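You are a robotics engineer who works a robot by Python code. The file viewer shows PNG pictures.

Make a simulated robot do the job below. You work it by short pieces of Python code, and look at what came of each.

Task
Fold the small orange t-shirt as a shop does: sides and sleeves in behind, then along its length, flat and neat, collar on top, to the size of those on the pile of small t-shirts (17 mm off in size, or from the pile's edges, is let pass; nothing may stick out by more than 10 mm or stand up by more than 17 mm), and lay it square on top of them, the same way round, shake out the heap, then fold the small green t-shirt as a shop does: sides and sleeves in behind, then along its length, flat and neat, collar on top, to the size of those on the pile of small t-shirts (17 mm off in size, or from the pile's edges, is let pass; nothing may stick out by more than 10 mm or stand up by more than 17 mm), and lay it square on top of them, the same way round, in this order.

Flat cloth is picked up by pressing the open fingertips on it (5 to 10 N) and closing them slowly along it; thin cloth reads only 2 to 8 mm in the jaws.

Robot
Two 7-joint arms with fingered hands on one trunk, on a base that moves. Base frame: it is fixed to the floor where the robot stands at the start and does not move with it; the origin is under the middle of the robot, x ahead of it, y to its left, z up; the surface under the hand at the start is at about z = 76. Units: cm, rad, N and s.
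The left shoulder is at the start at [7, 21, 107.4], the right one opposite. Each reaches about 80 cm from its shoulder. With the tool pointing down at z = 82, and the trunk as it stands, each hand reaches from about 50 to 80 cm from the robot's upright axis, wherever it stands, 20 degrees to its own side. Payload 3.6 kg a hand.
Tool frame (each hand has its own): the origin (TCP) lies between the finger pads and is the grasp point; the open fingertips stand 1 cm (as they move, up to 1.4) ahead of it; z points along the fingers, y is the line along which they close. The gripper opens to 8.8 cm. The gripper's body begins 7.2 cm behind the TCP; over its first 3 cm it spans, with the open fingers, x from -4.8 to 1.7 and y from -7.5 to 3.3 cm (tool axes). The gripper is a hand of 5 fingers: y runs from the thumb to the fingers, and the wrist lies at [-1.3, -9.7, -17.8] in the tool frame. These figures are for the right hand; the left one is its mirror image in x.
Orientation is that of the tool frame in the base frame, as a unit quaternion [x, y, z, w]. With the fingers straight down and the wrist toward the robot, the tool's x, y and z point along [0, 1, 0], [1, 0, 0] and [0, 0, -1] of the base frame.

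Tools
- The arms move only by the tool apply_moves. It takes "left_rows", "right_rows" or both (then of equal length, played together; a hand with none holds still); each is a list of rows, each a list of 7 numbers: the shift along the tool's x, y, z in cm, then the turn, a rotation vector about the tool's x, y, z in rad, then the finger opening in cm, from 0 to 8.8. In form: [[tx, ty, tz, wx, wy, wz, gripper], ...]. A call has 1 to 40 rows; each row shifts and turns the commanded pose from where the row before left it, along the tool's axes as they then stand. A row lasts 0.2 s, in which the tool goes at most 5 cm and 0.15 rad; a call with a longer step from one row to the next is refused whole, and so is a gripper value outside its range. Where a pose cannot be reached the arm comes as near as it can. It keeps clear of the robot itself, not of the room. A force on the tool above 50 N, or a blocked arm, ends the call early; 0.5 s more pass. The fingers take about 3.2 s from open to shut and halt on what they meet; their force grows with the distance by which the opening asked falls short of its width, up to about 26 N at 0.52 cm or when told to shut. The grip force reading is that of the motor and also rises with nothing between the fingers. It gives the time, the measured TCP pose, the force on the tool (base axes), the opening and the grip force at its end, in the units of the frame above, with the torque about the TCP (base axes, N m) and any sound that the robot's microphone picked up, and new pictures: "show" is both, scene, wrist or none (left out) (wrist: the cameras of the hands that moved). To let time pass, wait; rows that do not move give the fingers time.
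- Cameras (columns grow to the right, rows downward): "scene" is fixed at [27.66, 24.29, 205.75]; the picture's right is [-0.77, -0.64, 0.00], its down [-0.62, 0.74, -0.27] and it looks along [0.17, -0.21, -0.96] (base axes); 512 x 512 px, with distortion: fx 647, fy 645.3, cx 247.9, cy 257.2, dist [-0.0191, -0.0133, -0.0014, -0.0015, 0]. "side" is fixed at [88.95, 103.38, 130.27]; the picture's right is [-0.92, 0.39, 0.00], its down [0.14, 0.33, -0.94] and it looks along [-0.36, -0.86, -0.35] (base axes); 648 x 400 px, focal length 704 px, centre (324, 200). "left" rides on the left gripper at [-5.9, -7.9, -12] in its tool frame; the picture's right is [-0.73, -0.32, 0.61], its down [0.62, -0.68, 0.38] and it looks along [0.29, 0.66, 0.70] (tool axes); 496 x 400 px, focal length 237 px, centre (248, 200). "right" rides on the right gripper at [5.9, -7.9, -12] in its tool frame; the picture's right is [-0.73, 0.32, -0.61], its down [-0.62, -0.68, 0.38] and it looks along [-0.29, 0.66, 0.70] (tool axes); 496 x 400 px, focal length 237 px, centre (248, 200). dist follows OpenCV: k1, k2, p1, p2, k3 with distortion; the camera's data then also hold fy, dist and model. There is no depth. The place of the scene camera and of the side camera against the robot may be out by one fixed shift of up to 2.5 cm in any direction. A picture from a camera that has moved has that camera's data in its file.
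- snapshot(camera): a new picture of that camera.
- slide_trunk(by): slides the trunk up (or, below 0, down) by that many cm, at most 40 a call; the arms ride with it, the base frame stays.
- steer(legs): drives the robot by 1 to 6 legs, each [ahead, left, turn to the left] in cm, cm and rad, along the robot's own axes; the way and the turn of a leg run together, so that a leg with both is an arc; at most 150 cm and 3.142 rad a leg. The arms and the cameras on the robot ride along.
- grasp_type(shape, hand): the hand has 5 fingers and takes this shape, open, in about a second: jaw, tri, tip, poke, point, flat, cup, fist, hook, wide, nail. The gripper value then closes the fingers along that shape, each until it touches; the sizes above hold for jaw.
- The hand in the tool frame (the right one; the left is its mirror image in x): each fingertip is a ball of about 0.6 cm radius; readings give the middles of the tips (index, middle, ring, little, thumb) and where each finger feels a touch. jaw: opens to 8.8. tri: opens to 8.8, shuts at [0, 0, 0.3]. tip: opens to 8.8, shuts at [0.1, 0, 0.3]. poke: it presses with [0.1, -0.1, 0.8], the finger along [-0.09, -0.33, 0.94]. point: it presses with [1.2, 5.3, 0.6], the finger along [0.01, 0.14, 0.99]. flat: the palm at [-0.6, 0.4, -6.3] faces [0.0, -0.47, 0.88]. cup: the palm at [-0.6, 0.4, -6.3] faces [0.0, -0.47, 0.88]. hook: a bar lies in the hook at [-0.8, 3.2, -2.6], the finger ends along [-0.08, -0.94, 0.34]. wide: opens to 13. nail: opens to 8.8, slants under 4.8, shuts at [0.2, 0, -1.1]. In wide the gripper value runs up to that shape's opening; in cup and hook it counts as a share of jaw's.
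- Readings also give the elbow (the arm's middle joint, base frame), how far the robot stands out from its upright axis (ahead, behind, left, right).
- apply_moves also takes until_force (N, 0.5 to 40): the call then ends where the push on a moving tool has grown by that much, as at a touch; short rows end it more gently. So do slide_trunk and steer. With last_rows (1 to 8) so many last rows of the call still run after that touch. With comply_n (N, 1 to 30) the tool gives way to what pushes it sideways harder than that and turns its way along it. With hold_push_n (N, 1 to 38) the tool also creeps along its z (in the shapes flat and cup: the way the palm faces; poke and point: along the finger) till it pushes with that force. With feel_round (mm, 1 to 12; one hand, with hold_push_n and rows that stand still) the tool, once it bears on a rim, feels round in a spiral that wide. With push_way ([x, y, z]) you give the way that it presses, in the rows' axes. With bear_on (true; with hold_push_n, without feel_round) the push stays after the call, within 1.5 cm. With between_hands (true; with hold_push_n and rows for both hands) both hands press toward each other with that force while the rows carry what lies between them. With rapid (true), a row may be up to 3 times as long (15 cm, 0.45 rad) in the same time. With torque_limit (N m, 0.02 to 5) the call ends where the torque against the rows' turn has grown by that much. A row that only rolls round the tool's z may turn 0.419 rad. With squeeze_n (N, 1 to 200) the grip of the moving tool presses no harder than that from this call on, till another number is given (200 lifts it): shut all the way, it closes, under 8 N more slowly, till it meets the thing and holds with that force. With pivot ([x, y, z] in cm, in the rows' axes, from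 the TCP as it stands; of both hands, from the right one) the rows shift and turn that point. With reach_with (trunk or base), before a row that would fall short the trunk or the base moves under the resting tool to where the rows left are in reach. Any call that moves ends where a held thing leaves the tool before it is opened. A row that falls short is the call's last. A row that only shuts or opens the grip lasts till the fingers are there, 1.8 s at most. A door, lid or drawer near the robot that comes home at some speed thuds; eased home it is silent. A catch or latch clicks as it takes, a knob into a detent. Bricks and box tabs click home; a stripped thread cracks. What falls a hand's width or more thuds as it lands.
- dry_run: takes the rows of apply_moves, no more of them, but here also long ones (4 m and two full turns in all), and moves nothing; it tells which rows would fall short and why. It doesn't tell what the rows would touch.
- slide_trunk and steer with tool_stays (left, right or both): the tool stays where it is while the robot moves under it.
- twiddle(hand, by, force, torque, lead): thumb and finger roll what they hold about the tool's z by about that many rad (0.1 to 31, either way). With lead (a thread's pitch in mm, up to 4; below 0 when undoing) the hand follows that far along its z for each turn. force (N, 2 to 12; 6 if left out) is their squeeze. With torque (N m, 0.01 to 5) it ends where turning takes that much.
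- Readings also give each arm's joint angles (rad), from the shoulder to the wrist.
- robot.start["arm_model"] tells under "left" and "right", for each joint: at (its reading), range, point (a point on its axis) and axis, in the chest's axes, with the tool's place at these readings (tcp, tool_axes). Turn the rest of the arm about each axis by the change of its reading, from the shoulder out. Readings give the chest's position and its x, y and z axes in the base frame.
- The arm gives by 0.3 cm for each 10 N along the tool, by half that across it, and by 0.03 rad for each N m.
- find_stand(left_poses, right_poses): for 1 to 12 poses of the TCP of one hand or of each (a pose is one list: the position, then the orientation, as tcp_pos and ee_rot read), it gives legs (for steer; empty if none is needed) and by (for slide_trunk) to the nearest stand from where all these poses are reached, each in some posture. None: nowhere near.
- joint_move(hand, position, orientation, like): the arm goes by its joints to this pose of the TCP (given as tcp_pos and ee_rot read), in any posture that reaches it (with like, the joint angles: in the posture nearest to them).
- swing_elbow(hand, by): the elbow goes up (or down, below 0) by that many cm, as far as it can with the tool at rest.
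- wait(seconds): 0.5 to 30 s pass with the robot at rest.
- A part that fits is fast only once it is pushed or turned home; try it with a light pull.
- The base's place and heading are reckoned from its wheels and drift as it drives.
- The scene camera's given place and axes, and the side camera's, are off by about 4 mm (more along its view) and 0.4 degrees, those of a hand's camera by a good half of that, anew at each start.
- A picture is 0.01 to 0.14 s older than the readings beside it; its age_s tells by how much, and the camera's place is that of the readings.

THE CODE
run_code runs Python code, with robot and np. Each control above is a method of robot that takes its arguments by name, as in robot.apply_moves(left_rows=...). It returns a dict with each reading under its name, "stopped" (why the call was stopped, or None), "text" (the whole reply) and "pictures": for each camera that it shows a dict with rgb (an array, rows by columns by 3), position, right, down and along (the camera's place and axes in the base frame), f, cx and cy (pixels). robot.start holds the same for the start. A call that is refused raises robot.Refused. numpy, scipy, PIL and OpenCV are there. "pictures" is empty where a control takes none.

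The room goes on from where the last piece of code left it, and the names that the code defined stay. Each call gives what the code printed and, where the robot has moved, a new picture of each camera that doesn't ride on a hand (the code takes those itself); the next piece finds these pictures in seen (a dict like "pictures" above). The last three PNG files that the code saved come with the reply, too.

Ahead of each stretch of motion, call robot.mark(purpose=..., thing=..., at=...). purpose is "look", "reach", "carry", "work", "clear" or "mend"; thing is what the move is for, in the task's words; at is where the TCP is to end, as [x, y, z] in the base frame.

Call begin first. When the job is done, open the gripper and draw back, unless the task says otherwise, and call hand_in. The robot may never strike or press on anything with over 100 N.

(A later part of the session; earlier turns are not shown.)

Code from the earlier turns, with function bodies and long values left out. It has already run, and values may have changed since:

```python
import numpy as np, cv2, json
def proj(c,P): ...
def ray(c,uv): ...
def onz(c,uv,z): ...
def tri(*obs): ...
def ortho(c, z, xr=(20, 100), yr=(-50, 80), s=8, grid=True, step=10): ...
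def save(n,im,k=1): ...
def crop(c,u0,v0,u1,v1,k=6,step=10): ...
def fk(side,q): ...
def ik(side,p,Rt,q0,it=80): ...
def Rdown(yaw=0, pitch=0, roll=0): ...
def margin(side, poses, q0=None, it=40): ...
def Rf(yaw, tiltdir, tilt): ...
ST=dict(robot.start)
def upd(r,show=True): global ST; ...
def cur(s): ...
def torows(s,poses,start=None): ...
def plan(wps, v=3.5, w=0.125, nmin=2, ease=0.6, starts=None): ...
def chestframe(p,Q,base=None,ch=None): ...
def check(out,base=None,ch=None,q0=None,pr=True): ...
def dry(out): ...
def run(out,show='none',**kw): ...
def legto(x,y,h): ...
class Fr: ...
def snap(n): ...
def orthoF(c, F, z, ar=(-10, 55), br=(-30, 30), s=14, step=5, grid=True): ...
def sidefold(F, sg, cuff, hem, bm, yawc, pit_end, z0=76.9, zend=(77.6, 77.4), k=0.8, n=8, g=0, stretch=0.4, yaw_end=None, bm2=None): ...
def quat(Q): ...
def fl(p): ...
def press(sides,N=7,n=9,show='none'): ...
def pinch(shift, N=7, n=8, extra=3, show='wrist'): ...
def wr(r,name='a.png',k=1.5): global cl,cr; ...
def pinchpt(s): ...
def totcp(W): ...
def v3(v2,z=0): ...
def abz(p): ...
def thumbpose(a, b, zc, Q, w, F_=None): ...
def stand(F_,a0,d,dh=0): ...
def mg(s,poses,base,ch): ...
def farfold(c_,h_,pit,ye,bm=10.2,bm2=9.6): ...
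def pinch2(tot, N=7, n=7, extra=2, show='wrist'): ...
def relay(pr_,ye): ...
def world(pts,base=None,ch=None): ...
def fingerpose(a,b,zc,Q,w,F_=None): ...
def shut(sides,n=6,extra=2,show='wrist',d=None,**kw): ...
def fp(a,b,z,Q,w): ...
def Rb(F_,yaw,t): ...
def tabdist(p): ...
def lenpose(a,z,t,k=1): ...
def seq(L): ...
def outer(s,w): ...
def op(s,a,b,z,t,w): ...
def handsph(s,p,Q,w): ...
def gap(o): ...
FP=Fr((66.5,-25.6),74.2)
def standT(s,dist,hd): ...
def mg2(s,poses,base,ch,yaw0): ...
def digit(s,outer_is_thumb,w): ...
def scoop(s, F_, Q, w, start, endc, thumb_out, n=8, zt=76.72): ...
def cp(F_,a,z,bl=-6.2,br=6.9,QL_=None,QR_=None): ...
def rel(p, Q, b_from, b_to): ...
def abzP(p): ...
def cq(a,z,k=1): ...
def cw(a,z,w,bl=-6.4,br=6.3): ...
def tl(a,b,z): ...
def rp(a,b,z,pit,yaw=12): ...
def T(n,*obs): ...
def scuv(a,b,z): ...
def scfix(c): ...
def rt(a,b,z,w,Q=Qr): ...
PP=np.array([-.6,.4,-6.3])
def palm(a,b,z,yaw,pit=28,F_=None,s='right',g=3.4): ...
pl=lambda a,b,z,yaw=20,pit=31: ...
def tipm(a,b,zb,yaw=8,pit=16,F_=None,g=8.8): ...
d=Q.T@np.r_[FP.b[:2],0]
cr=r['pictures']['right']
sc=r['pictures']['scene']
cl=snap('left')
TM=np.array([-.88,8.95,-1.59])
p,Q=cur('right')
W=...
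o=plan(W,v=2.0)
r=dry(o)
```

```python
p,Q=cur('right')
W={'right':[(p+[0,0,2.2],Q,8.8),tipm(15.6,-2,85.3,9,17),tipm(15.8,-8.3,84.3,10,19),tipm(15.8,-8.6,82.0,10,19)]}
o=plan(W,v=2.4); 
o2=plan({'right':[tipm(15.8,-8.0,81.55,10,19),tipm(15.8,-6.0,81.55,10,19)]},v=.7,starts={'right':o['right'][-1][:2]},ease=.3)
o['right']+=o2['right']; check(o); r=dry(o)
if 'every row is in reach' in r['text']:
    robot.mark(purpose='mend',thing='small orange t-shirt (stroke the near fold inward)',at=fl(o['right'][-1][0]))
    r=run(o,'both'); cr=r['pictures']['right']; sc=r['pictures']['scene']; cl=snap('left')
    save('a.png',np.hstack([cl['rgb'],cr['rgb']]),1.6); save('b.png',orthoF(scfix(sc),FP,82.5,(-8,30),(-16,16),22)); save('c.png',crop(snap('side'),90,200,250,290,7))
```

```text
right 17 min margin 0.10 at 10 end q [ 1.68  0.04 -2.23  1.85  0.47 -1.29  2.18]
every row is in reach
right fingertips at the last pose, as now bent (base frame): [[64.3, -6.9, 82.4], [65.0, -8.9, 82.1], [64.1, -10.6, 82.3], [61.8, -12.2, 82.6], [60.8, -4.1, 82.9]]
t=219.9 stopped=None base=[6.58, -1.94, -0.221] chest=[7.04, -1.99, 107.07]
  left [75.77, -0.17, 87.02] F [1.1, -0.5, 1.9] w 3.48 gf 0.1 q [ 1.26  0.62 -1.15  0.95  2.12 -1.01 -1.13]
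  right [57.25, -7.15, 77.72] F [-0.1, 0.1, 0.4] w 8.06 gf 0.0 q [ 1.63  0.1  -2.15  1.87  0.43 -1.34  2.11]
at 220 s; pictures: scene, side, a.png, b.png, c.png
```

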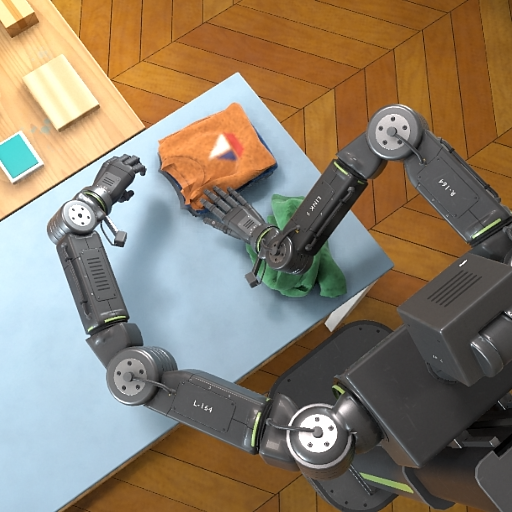

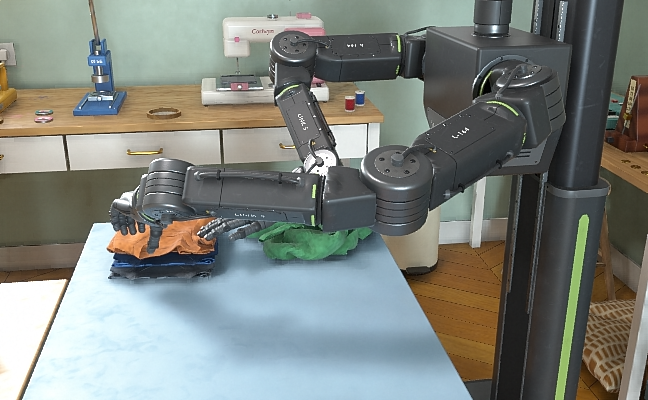

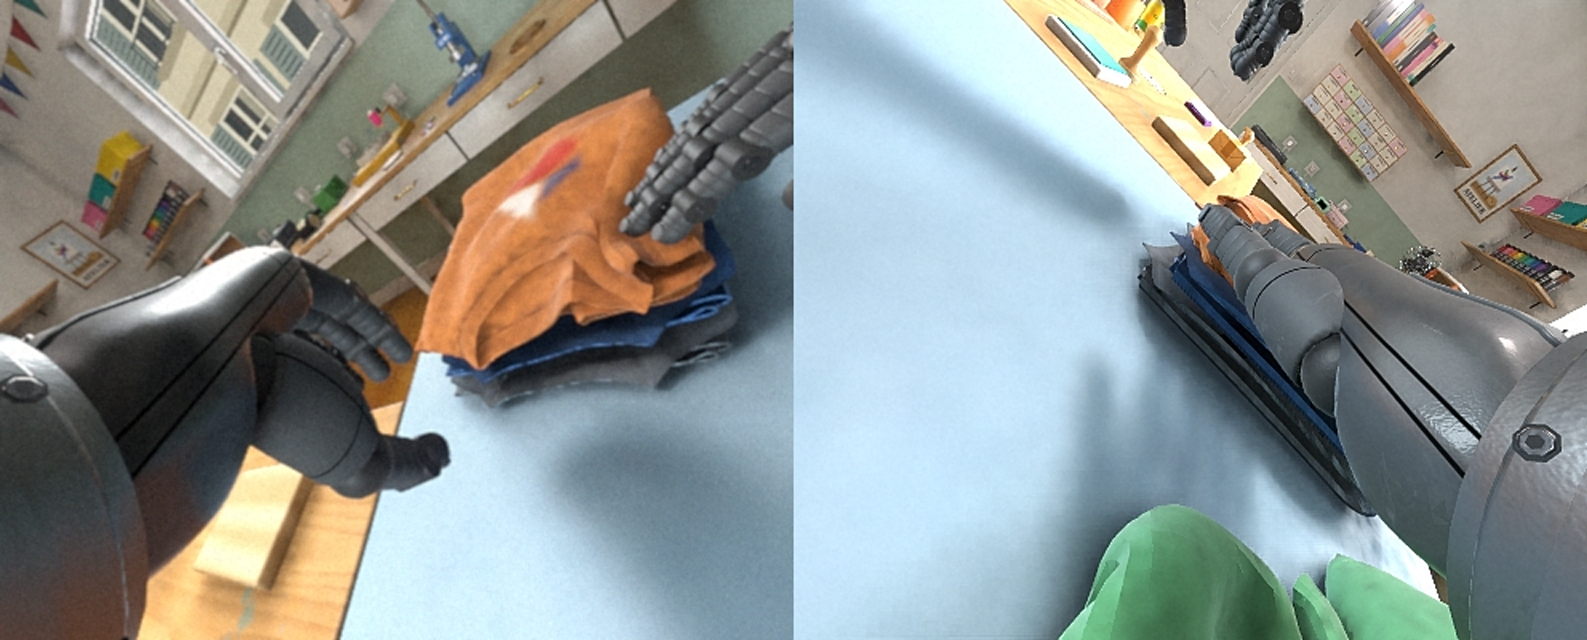

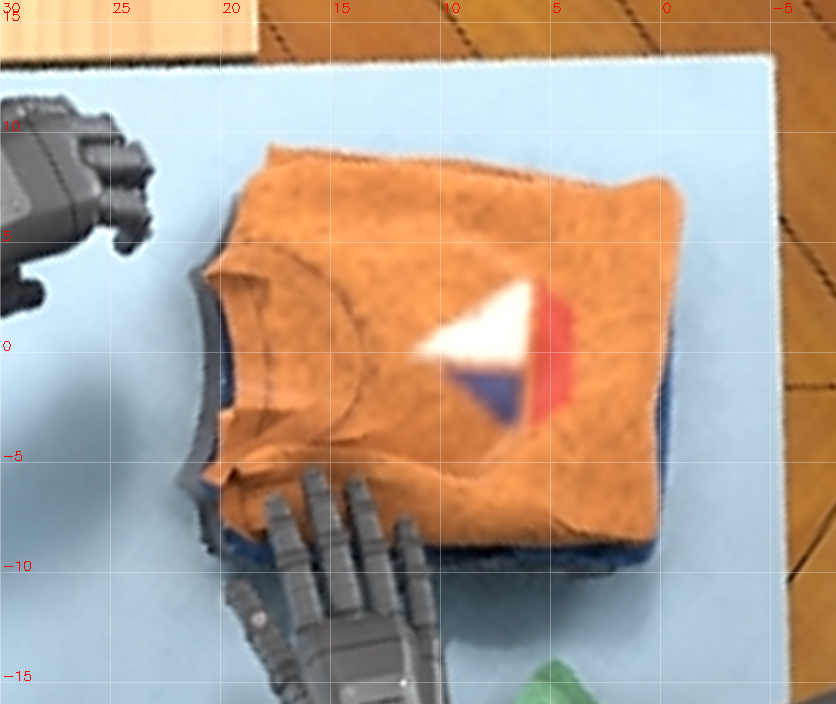

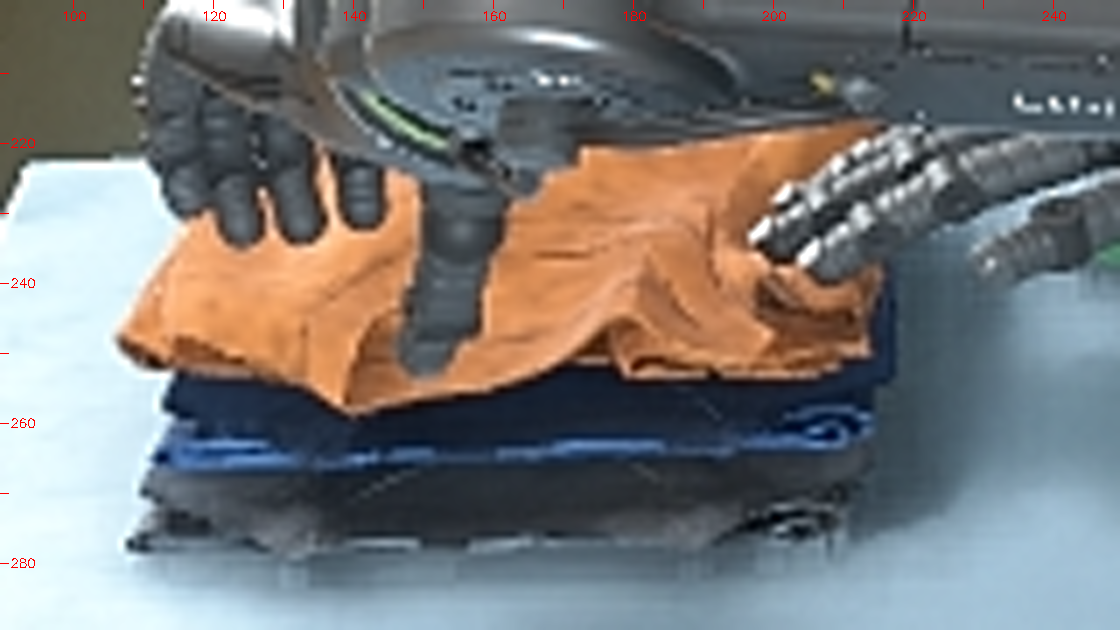

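```python
p,Q=cur('right')
W={'right':[(p+[0,0,2.0]+np.r_[FP.b[:2],0]*.6,Q,8.8),tipm(15.6,-2.3,84.3,10,26),tipm(15.6,-1.6,82.0,10,28)]}
o=plan(W,v=1.6); check(o); r=dry(o)
if 'every row is in reach' in r['text']:
    robot.mark(purpose='work',thing='small orange t-shirt (pat it flat)',at=fl(o['right'][-1][0]))
    run(o); press(['right'],5,7); p,Q=cur('right'); print(abzP(p+Q@TM)); a1=snap('left')['rgb']
    o=plan({'right':[(p+[0,0,3],Q,8.8),pl(7,-4.5,87.5,7,30),pl(3.0,-2.3,86.3,5,32),pl(3.0,-2.2,83.2,5,32)]},v=2.6); check(o); r=dry(o)
    if 'every row is in reach' in r['text']:
        robot.mark(purpose='work',thing='small orange t-shirt (press the fold end flat)',at=fl(o['right'][-1][0]))
        run(o); r=press(['right'],8,8,'both'); p,Q=cur('right'); print(abzP(p+Q@PP))
        cr=r['pictures']['right']; sc=r['pictures']['scene']; cl=snap('left')
        save('a.png',np.hstack([a1,cl['rgb'],cr['rgb']]),1.3); save('b.png',orthoF(scfix(sc),FP,82.5,(-8,30),(-16,16),22)); save('c.png',crop(cl,255,45,475,265,5))
```

```text
right 8 min margin 0.11 at 7 end q [ 1.5   0.13 -2.11  1.7   0.2  -1.31  2.05]
every row is in reach
right fingertips at the last pose, as now bent (base frame): [[68.5, -8.2, 82.6], [69.2, -10.2, 82.6], [68.2, -11.9, 82.6], [65.9, -13.5, 82.5], [64.9, -5.4, 82.6]]
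t=221.9 stopped=None base=[6.58, -1.94, -0.221] chest=[7.06, -2.0, 107.87]
  left [75.77, -0.17, 87.01] F [0.9, -0.5, 2.1] w 3.48 gf 0.2 q [ 1.24  0.61 -1.15  0.94  2.12 -1.   -1.14]
  right [62.21, -8.52, 76.98] F [0.2, -0.2, 0.0] w 8.06 gf 0.0 q [ 1.51  0.12 -2.14  1.7   0.2  -1.3   2.07]
t=223.8 stopped=None base=[6.58, -1.94, -0.221] chest=[7.04, -2.0, 107.87]
  left [75.77, -0.17, 87.02] F [1.2, -0.8, 1.9] w 3.48 gf 0.0 q [ 1.24  0.61 -1.15  0.94  2.12 -1.   -1.15]
  right [62.18, -8.49, 76.28] F [0.0, -0.2, 1.1] w 8.06 gf 0.0 q [ 1.49  0.12 -2.15  1.68  0.18 -1.3   2.08]
[15.69 -1.59 81.85]
right 11 min margin 0.11 at 1 end q [ 1.17  0.47 -1.67  1.57 -0.09 -1.07  1.69]
every row is in reach
right fingertips at the last pose, as now bent (base frame): [[74.1, -22.3, 83.6], [74.6, -24.3, 83.7], [73.5, -25.9, 83.5], [71.1, -27.5, 83.5], [70.8, -19.2, 83.3]]
t=226.8 stopped=None base=[6.58, -1.94, -0.221] chest=[7.06, -2.04, 107.84]
  left [75.76, -0.21, 87.03] F [0.8, -0.5, 2.0] w 3.48 gf 0.0 q [ 1.24  0.61 -1.15  0.94  2.12 -1.   -1.14]
  right [68.25, -22.13, 77.53] F [0.5, 0.8, 0.0] w 8.06 gf 0.0 q [ 1.48  0.39 -2.12  1.58  0.03 -1.09  2.05]
t=229.4 stopped=None base=[6.58, -1.94, -0.221] chest=[6.96, -2.01, 107.85]
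  left [75.72, -0.19, 87.05] F [0.4, -0.8, 2.0] w 3.48 gf 0.0 q [ 1.24  0.61 -1.15  0.94  2.12 -1.   -1.15]
  right [68.3, -22.2, 76.51] F [-0.5, 1.3, 6.2] w 8.06 gf 0.1 q [ 1.45  0.38 -2.11  1.55  0.01 -1.07  2.06]
[ 2.87 -2.12 82.06]
at 230 s; pictures: scene, side, a.png, b.png, c.png
```

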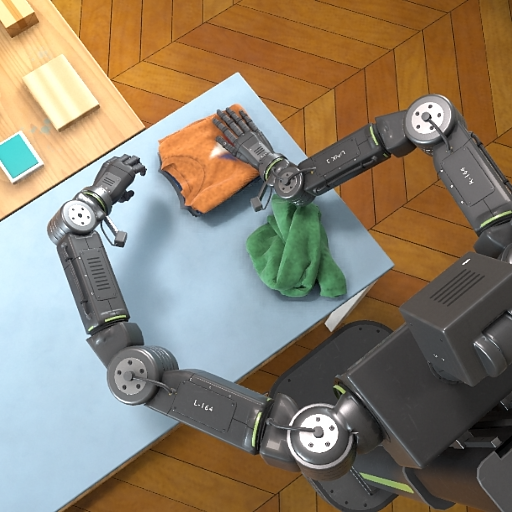

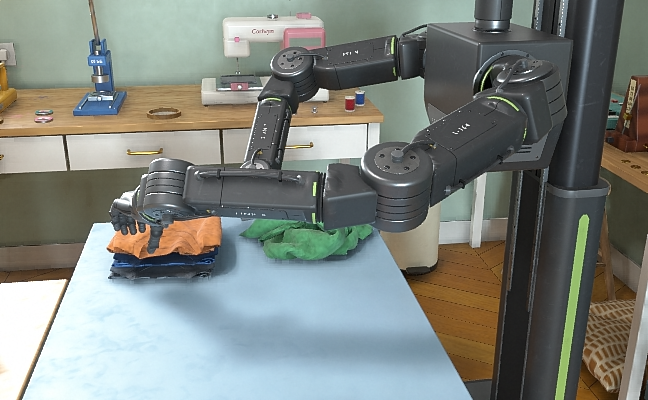

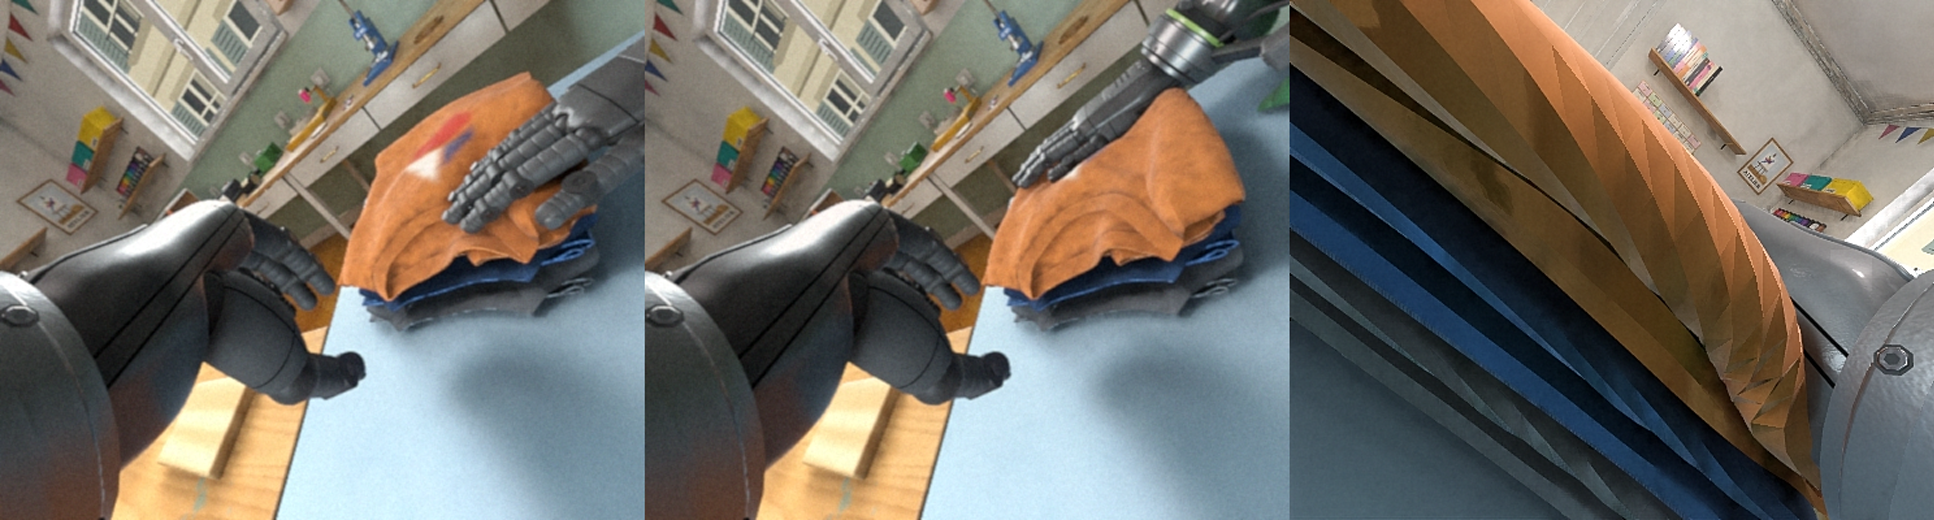

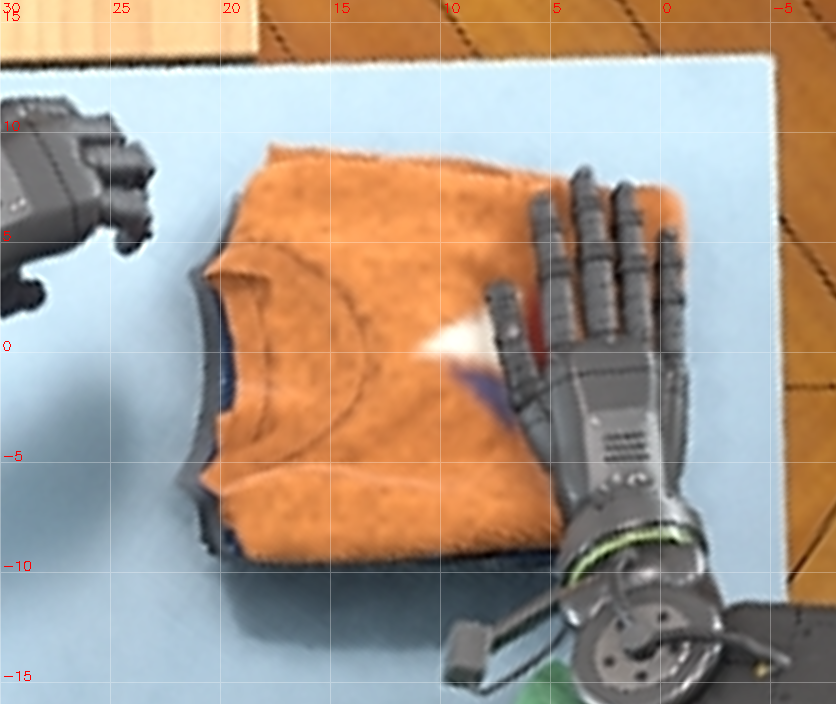

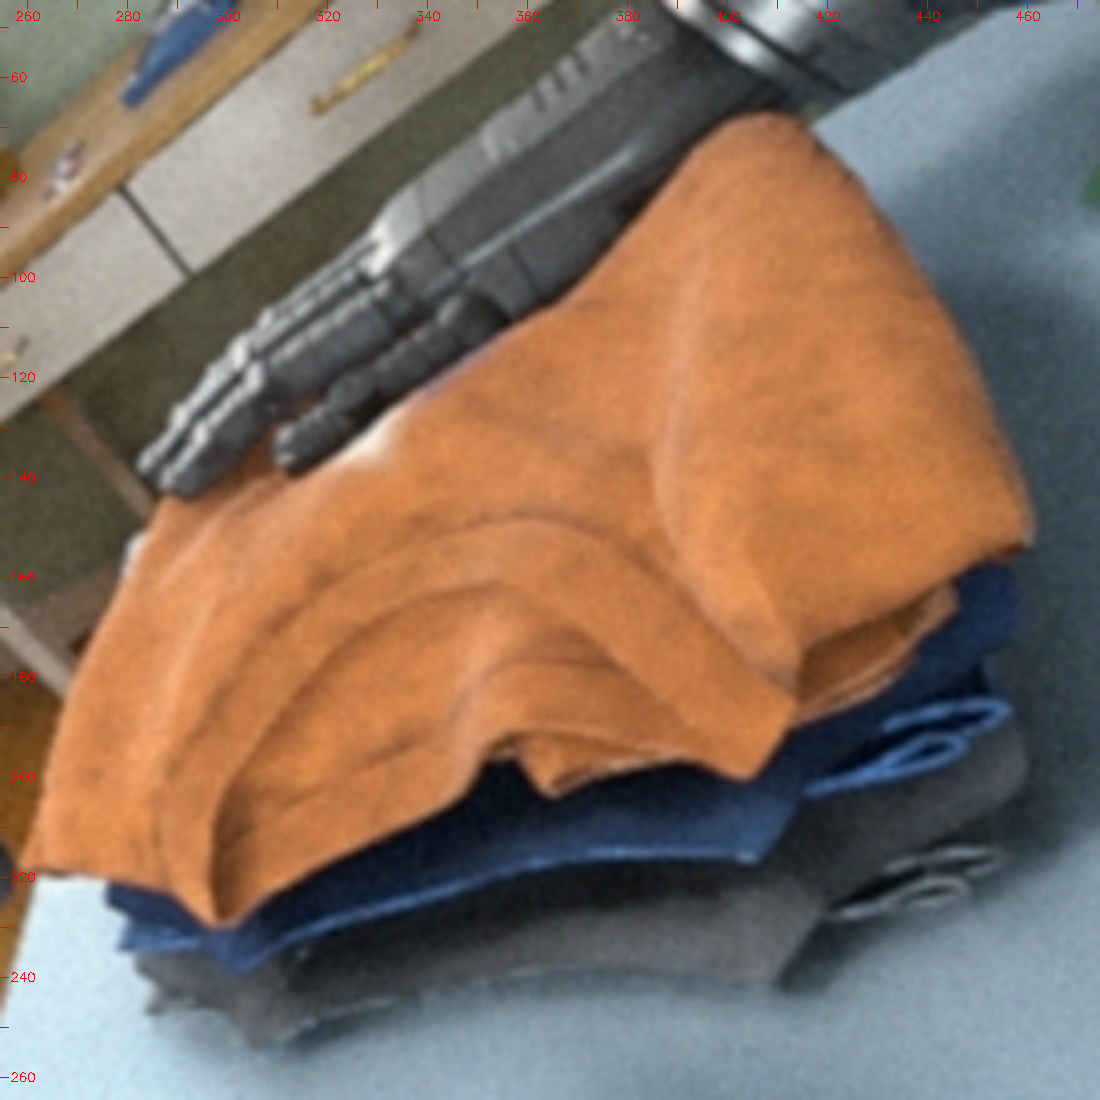

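```python
p,Q=cur('right')
o=plan({'right':[(p+[0,0,3],Q,8.8),pl(3.5,-8,92,20,22)]},v=2.8); check(o); r=dry(o)
if 'every row is in reach' in r['text']:
    robot.mark(purpose='clear',thing='small orange t-shirt',at=fl(o['right'][-1][0]))
    r=run(o,'both'); cr=r['pictures']['right']; sc=r['pictures']['scene']; cl=snap('left')
    save('a.png',cr['rgb'],2.4); save('b.png',orthoF(scfix(sc),FP,82.5,(-8,30),(-16,16),22)); save('c.png',crop(cl,255,45,475,265,5))
```

```text
right 7 min margin 0.33 at 1 end q [ 1.43  0.67 -1.7   1.96  0.36 -1.02  1.41]
every row is in reach
right fingertips at the last pose, as now bent (base frame): [[68.3, -17.7, 90.7], [69.4, -19.5, 90.7], [68.7, -21.4, 90.7], [66.9, -23.4, 91.2], [64.5, -16.0, 91.3]]
t=231.7 stopped=None base=[6.58, -1.94, -0.221] chest=[7.04, -2.05, 107.82]
  left [75.75, -0.17, 87.03] F [0.4, 0.2, 2.5] w 3.48 gf 0.0 q [ 1.25  0.61 -1.16  0.94  2.12 -1.   -1.15]
  right [61.73, -19.27, 85.75] F [0.3, 0.2, 0.0] w 8.06 gf 0.2 q [ 1.78  0.56 -2.13  1.96  0.34 -0.92  1.78]
at 232 s; pictures: scene, side, a.png, b.png, c.png
```

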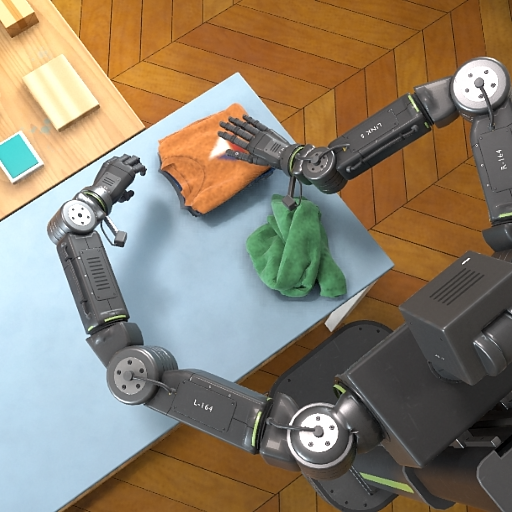

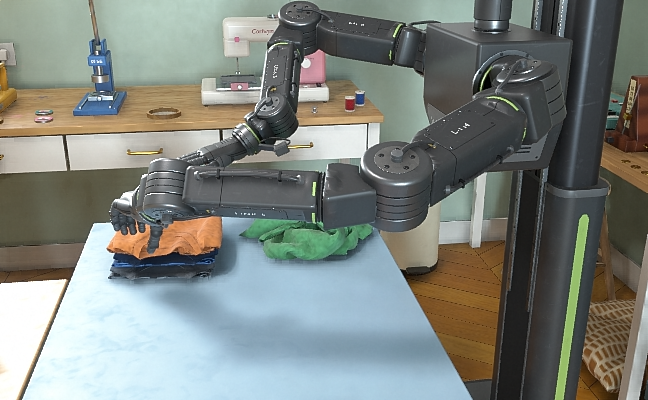

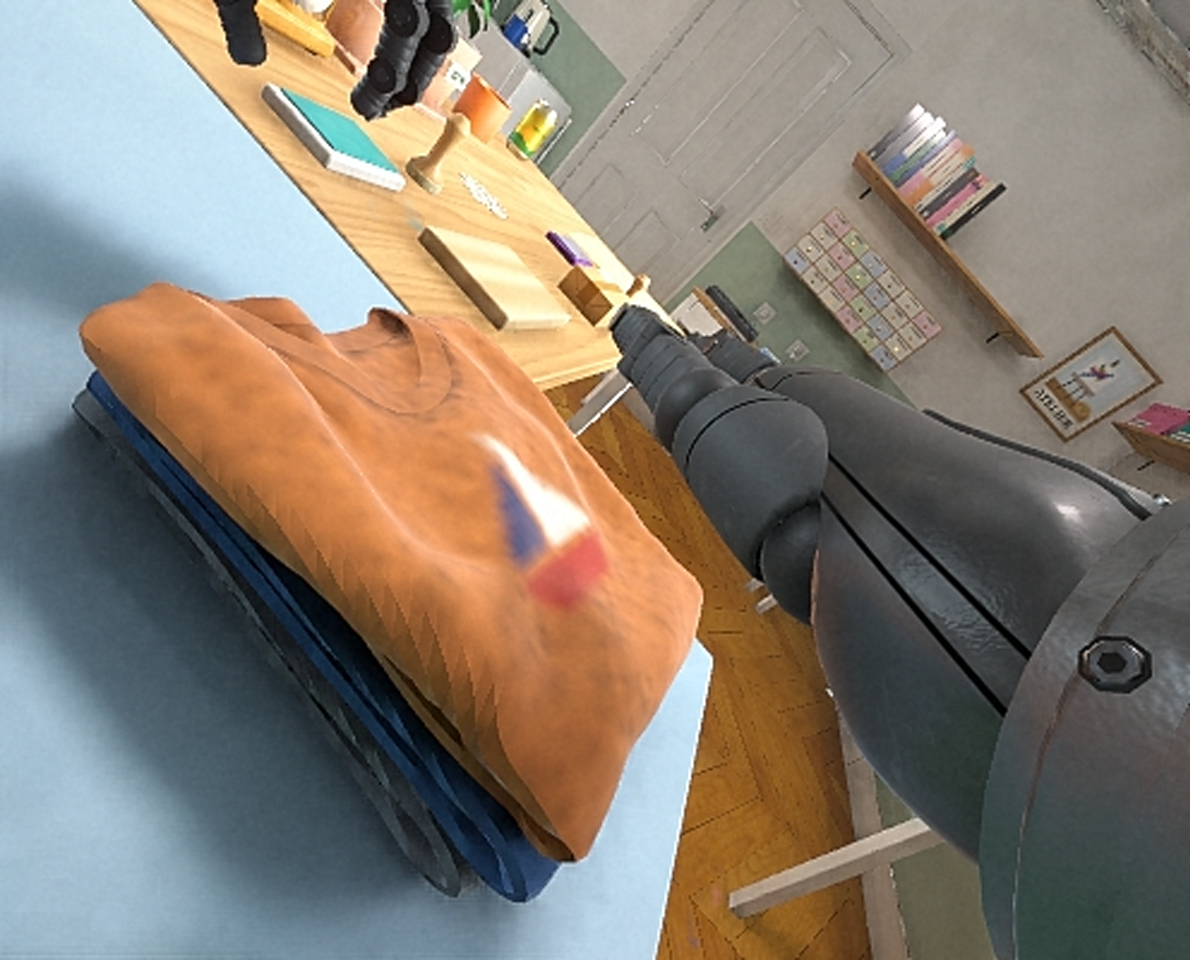

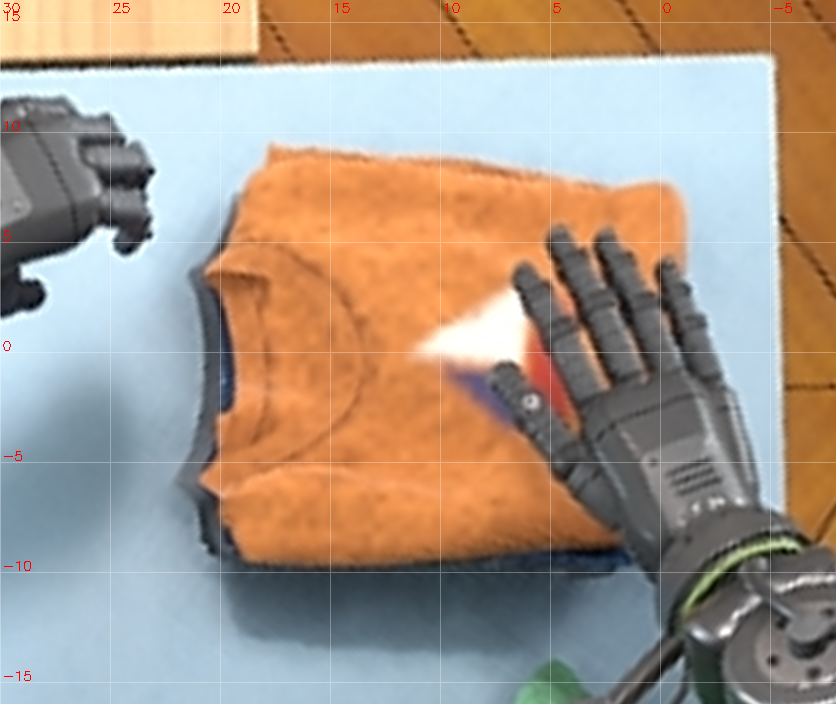

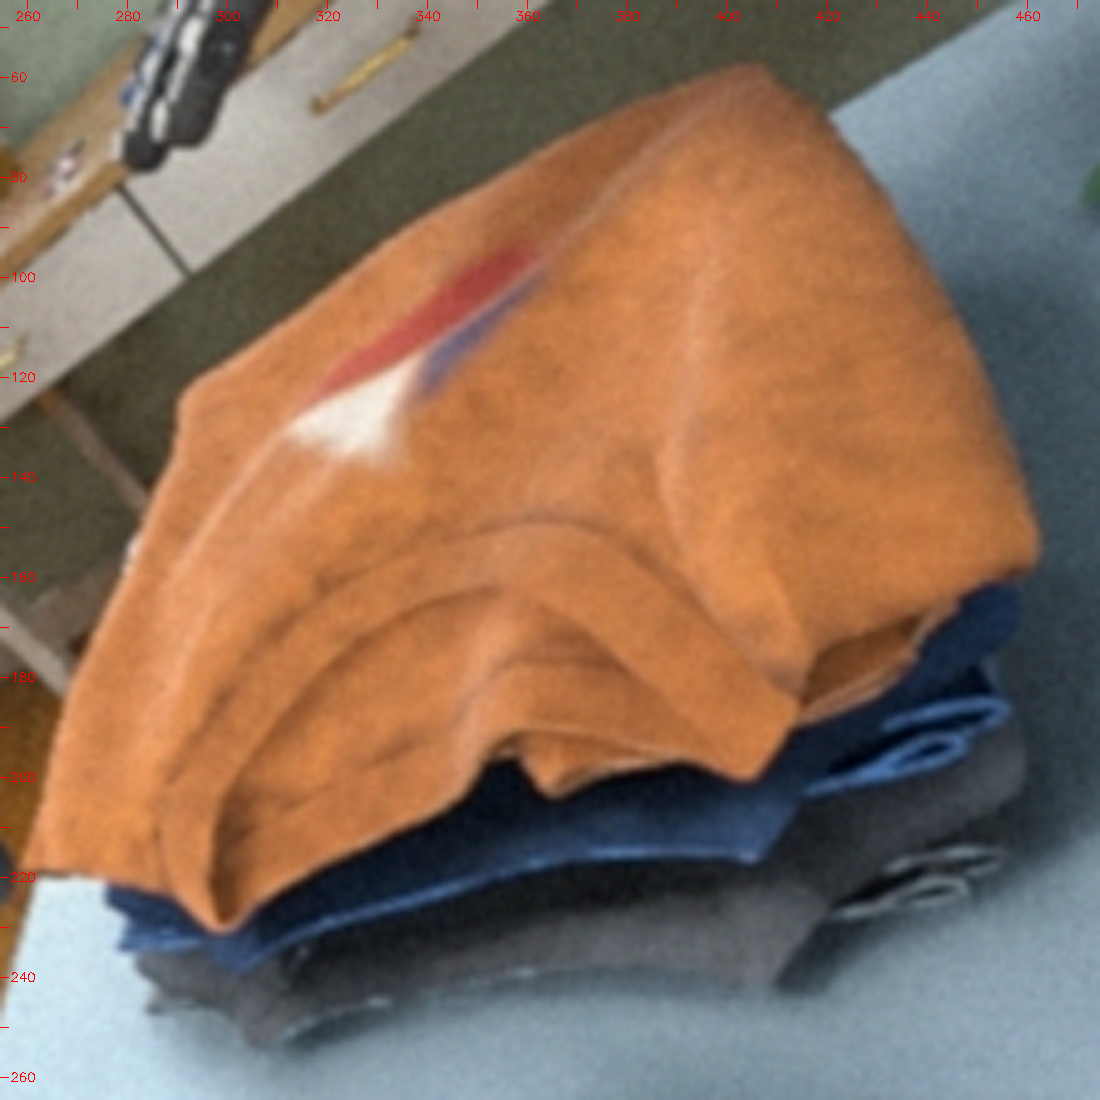

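```python
QLt=FP.R(-80,42); wl=6.0
def lt(a,b,z,Q=None,w=None):
    Q=QLt if Q is None else Q; w=wl if w is None else w; return (thumbpose(a,b,z,Q,w,FP),Q,w)
W={'right':[tipm(11,-7,87,14,20),tipm(14.5,-11.6,83.5,11,20),tipm(15,-11.2,81.4,11,20),tipm(15,-8.7,81.45,11,20)],
   'left':[lt(28,-2,85,FP.R(-68,29),4.4),lt(26,-6,83.6,FP.R(-76,38),5.4),lt(24.5,-7,82.8),lt(22.6,-7.2,82.3)]}
o=plan(W,v=2.2); check(o); print(gap(o).round(1)); r=dry(o)
if 'every row is in reach' in r['text']:
    robot.mark(purpose='mend',thing='small orange t-shirt (tuck the near side under)',at=fl(o['left'][-1][0]))
    r=run(o,'both'); wr(r,'a.png',1.6); sc=r['pictures']['scene']
    save('b.png',orthoF(scfix(sc),FP,82.5,(-8,30),(-16,16),22)); save('c.png',crop(cl,220,130,440,350,5))
```

```text
right 13 min margin 0.05 at 10 end q [ 1.74 -0.   -2.31  1.95  0.45 -1.34  2.32]
left 13 min margin 0.22 at 10 end q [ 0.84  0.59 -0.74  1.17  2.23 -1.16 -1.42]
[16.  15.7 15.2 14.6 13.9 13.2 12.4 11.4 10.4  9.   7.6  6.   4.6]
every row is in reach
left fingertips at the last pose, as now bent (base frame): [[64.8, -6.2, 86.2], [66.2, -6.4, 86.2], [67.6, -6.4, 86.4], [68.9, -5.9, 87.3], [65.7, -2.7, 83.1]]
right fingertips at the last pose, as now bent (base frame): [[61.4, -6.8, 82.2], [62.1, -8.8, 82.1], [61.2, -10.5, 82.2], [59.1, -12.2, 82.7], [57.8, -4.1, 82.8]]
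t=234.9 stopped=None base=[6.58, -1.94, -0.221] chest=[7.03, -1.99, 107.85]
  left [65.46, -4.43, 84.85] F [1.0, -1.0, 3.5] w 5.88 gf 0.1 q [ 0.93  0.65 -0.94  1.19  2.4  -1.08 -1.49]
  right [54.45, -7.17, 77.48] F [-0.1, 0.0, 0.3] w 8.06 gf 0.0 q [ 1.74 -0.01 -2.32  1.96  0.45 -1.34  2.33]
at 235 s; pictures: scene, side, a.png, b.png, c.png
```

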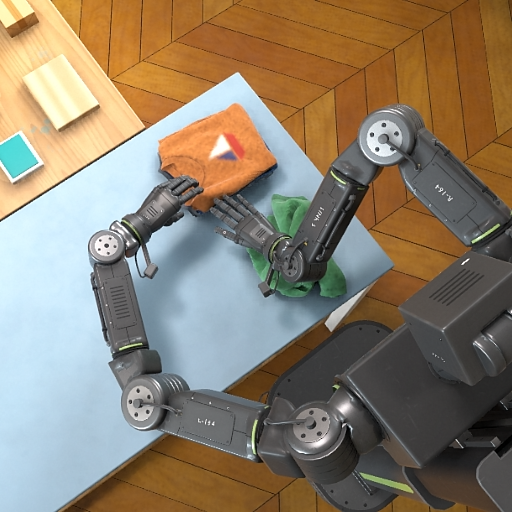

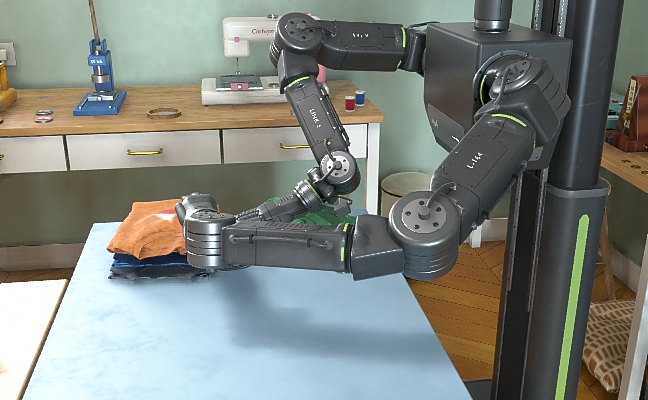

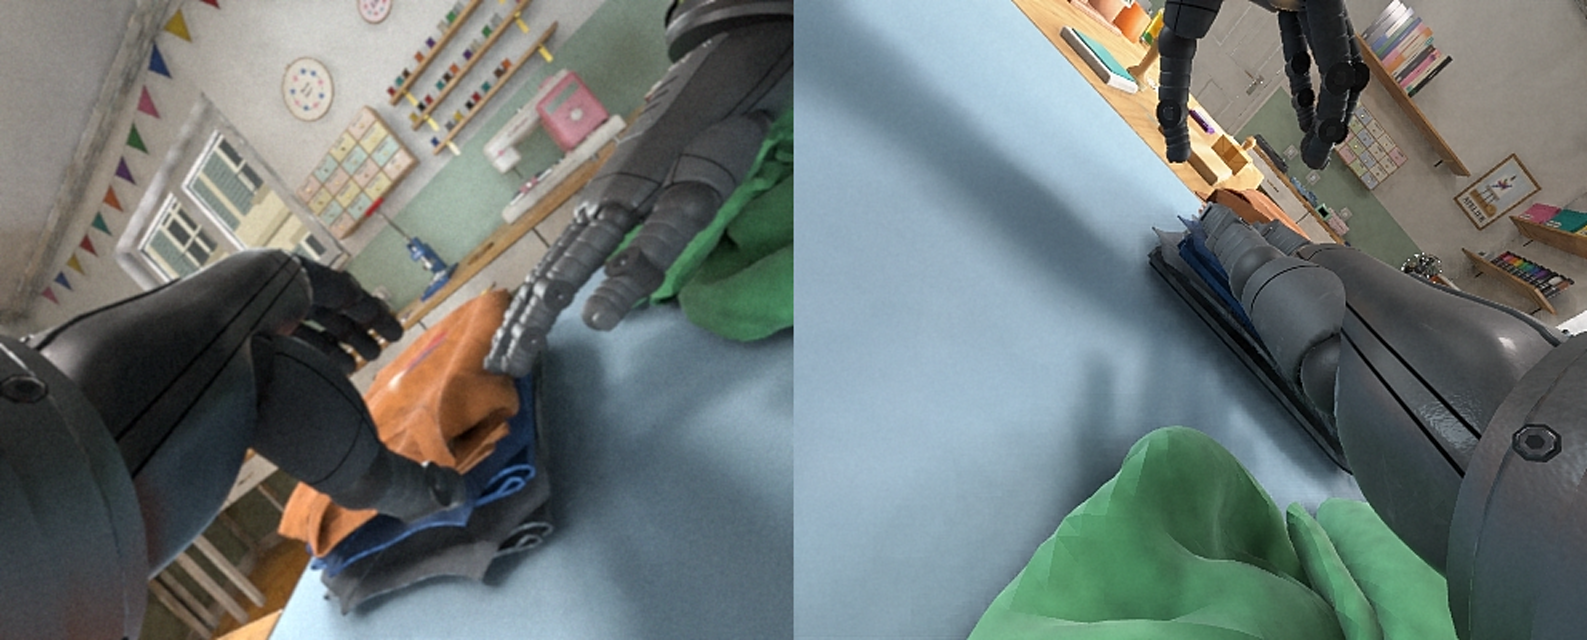

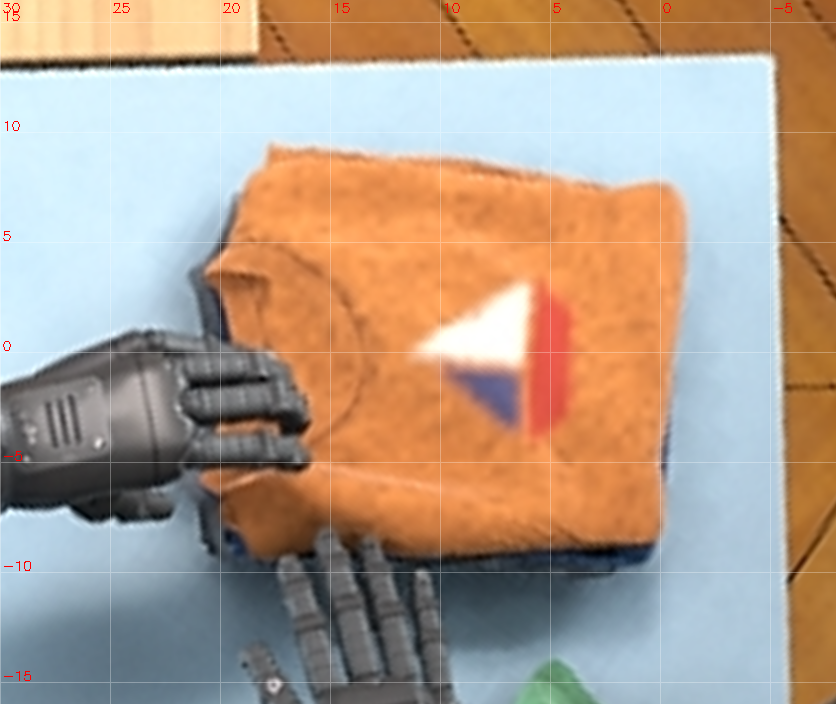

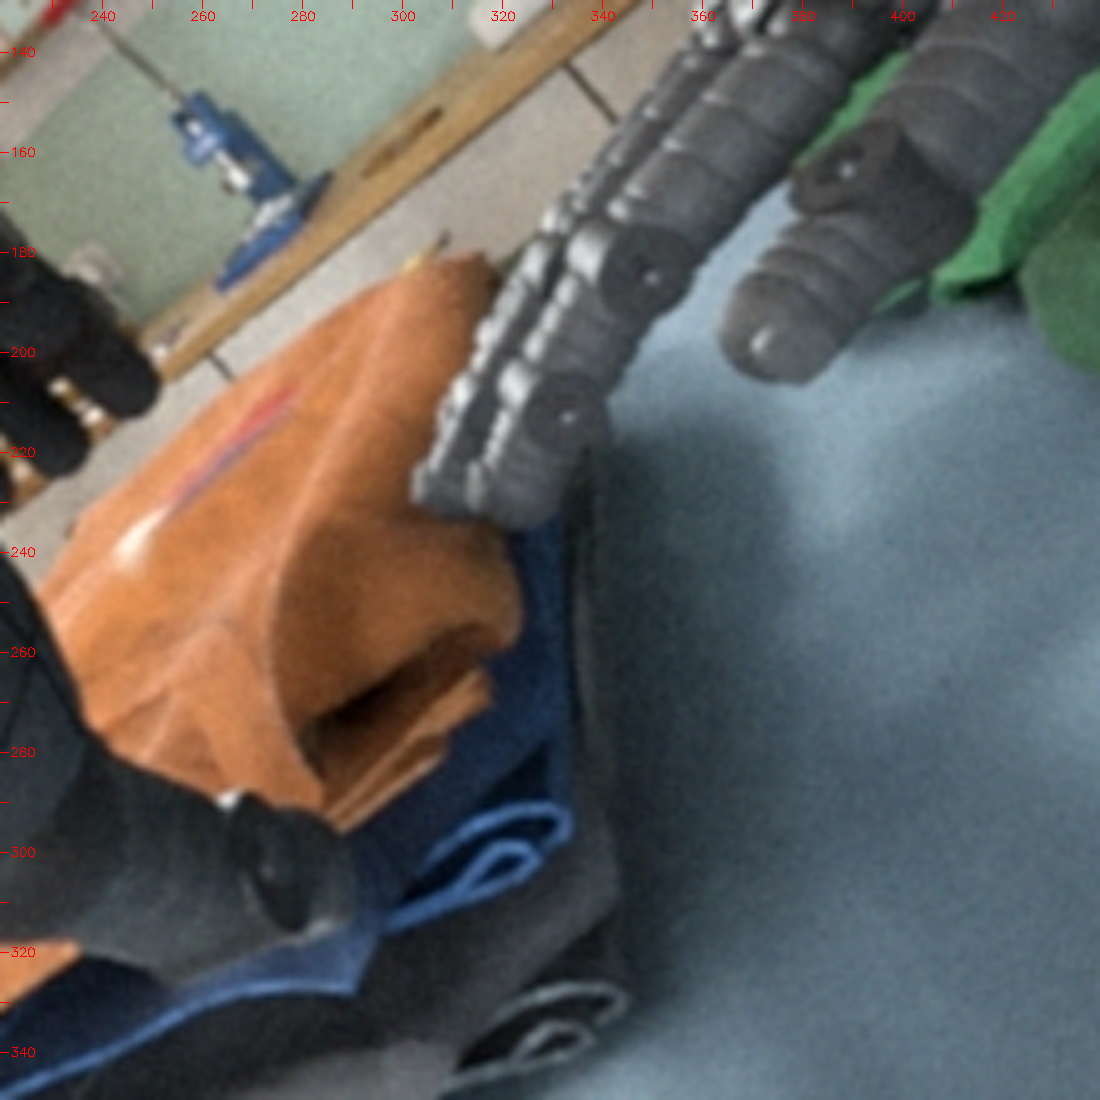

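```python
def ona(c,uv,a,F_=None):
    F_=F_ or FP; o_,d_=ray(c,uv); p=o_+d_*((a-F_.ab(o_)[0])/(d_[:2]@F_.a[:2])); return np.r_[F_.ab(p),p[2]]
for n,uv,a in (('top edge inner',(282,276),20),('top edge mid',(295,265),19.6),('top edge outer',(313,255),19),('nose',(323,256),18.6),('flap edge?',(303,264),17.8),('floor dark',(292,273),17.5),('hem flap edge',(296,284),19.9),('hem flap edge o',(314,264),19.6),('hem base',(300,286),19.9),('ridge',(279,235),16)):
    print(n,ona(cl,uv,a).round(2))
p,Q=cur('left'); print('thumb',abzP(p+Q@np.array(ST['left_fingertips'][4])),'cam',abzP(np.array(cl['position'])))
save('c.png',crop(cl,255,215,345,305,12,5))
```

```text
top edge inner [20.   -6.54 82.05]
top edge mid [19.6  -7.61 82.06]
top edge outer [19.   -8.78 81.75]
nose [18.6  -9.1  81.14]
flap edge? [17.8  -7.16 80.95]
floor dark [17.5  -5.76 80.61]
hem flap edge [19.9  -6.86 81.03]
hem flap edge o [19.6  -8.68 81.48]
hem base [19.9  -6.99 80.77]
ridge [16.   -6.38 83.22]
thumb [22.65 -7.22 82.21] cam [ 32.8  -14.98  88.44]
at 235 s; pictures: c.png
```

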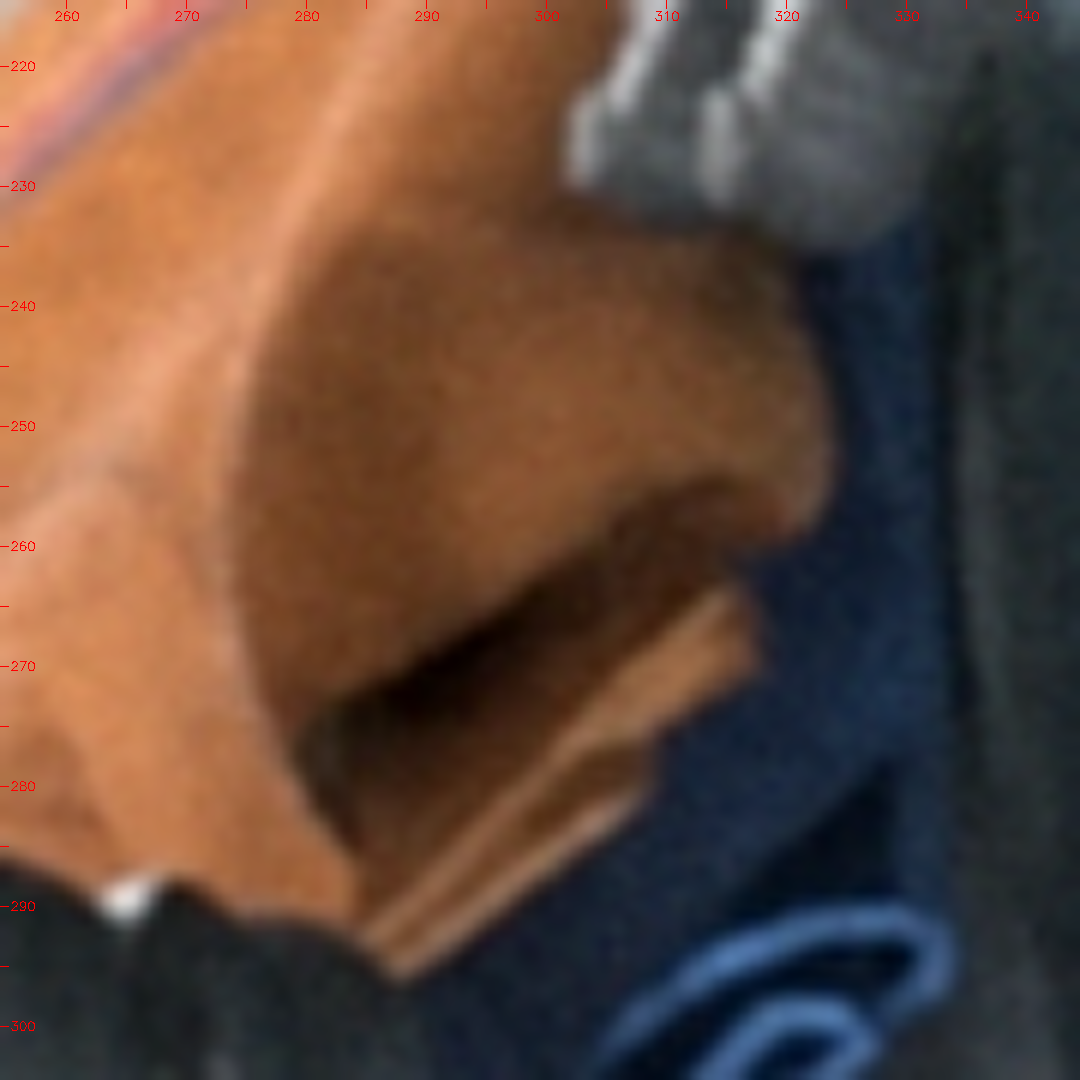

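```python
W={'left':[lt(21.0,-7.35,82.0),lt(20.35,-7.35,81.5),lt(19.5,-7.3,81.4),lt(18.6,-7.2,81.85)]}
o=plan(W,v=.8); check(o)
r=run(o,'both'); cl=r['pictures']['left']; sc=r['pictures']['scene']
save('b.png',orthoF(scfix(sc),FP,82.5,(-8,30),(-16,16),22)); save('c.png',crop(cl,200,170,400,370,5))
```

```text
left 8 min margin 0.28 at 1 end q [ 0.81  0.51 -0.72  1.21  2.13 -1.1  -1.37]
t=236.9 stopped=None base=[6.58, -1.94, -0.221] chest=[7.01, -2.0, 107.85]
  left [64.37, -8.17, 84.48] F [0.9, -1.7, 3.0] w 5.88 gf 0.1 q [ 0.92  0.59 -0.95  1.23  2.35 -1.   -1.45]
  right [54.44, -7.18, 77.49] F [-0.2, 0.0, 0.3] w 8.06 gf 0.1 q [ 1.74 -0.01 -2.32  1.96  0.45 -1.34  2.33]
at 237 s; pictures: scene, side, b.png, c.png
```

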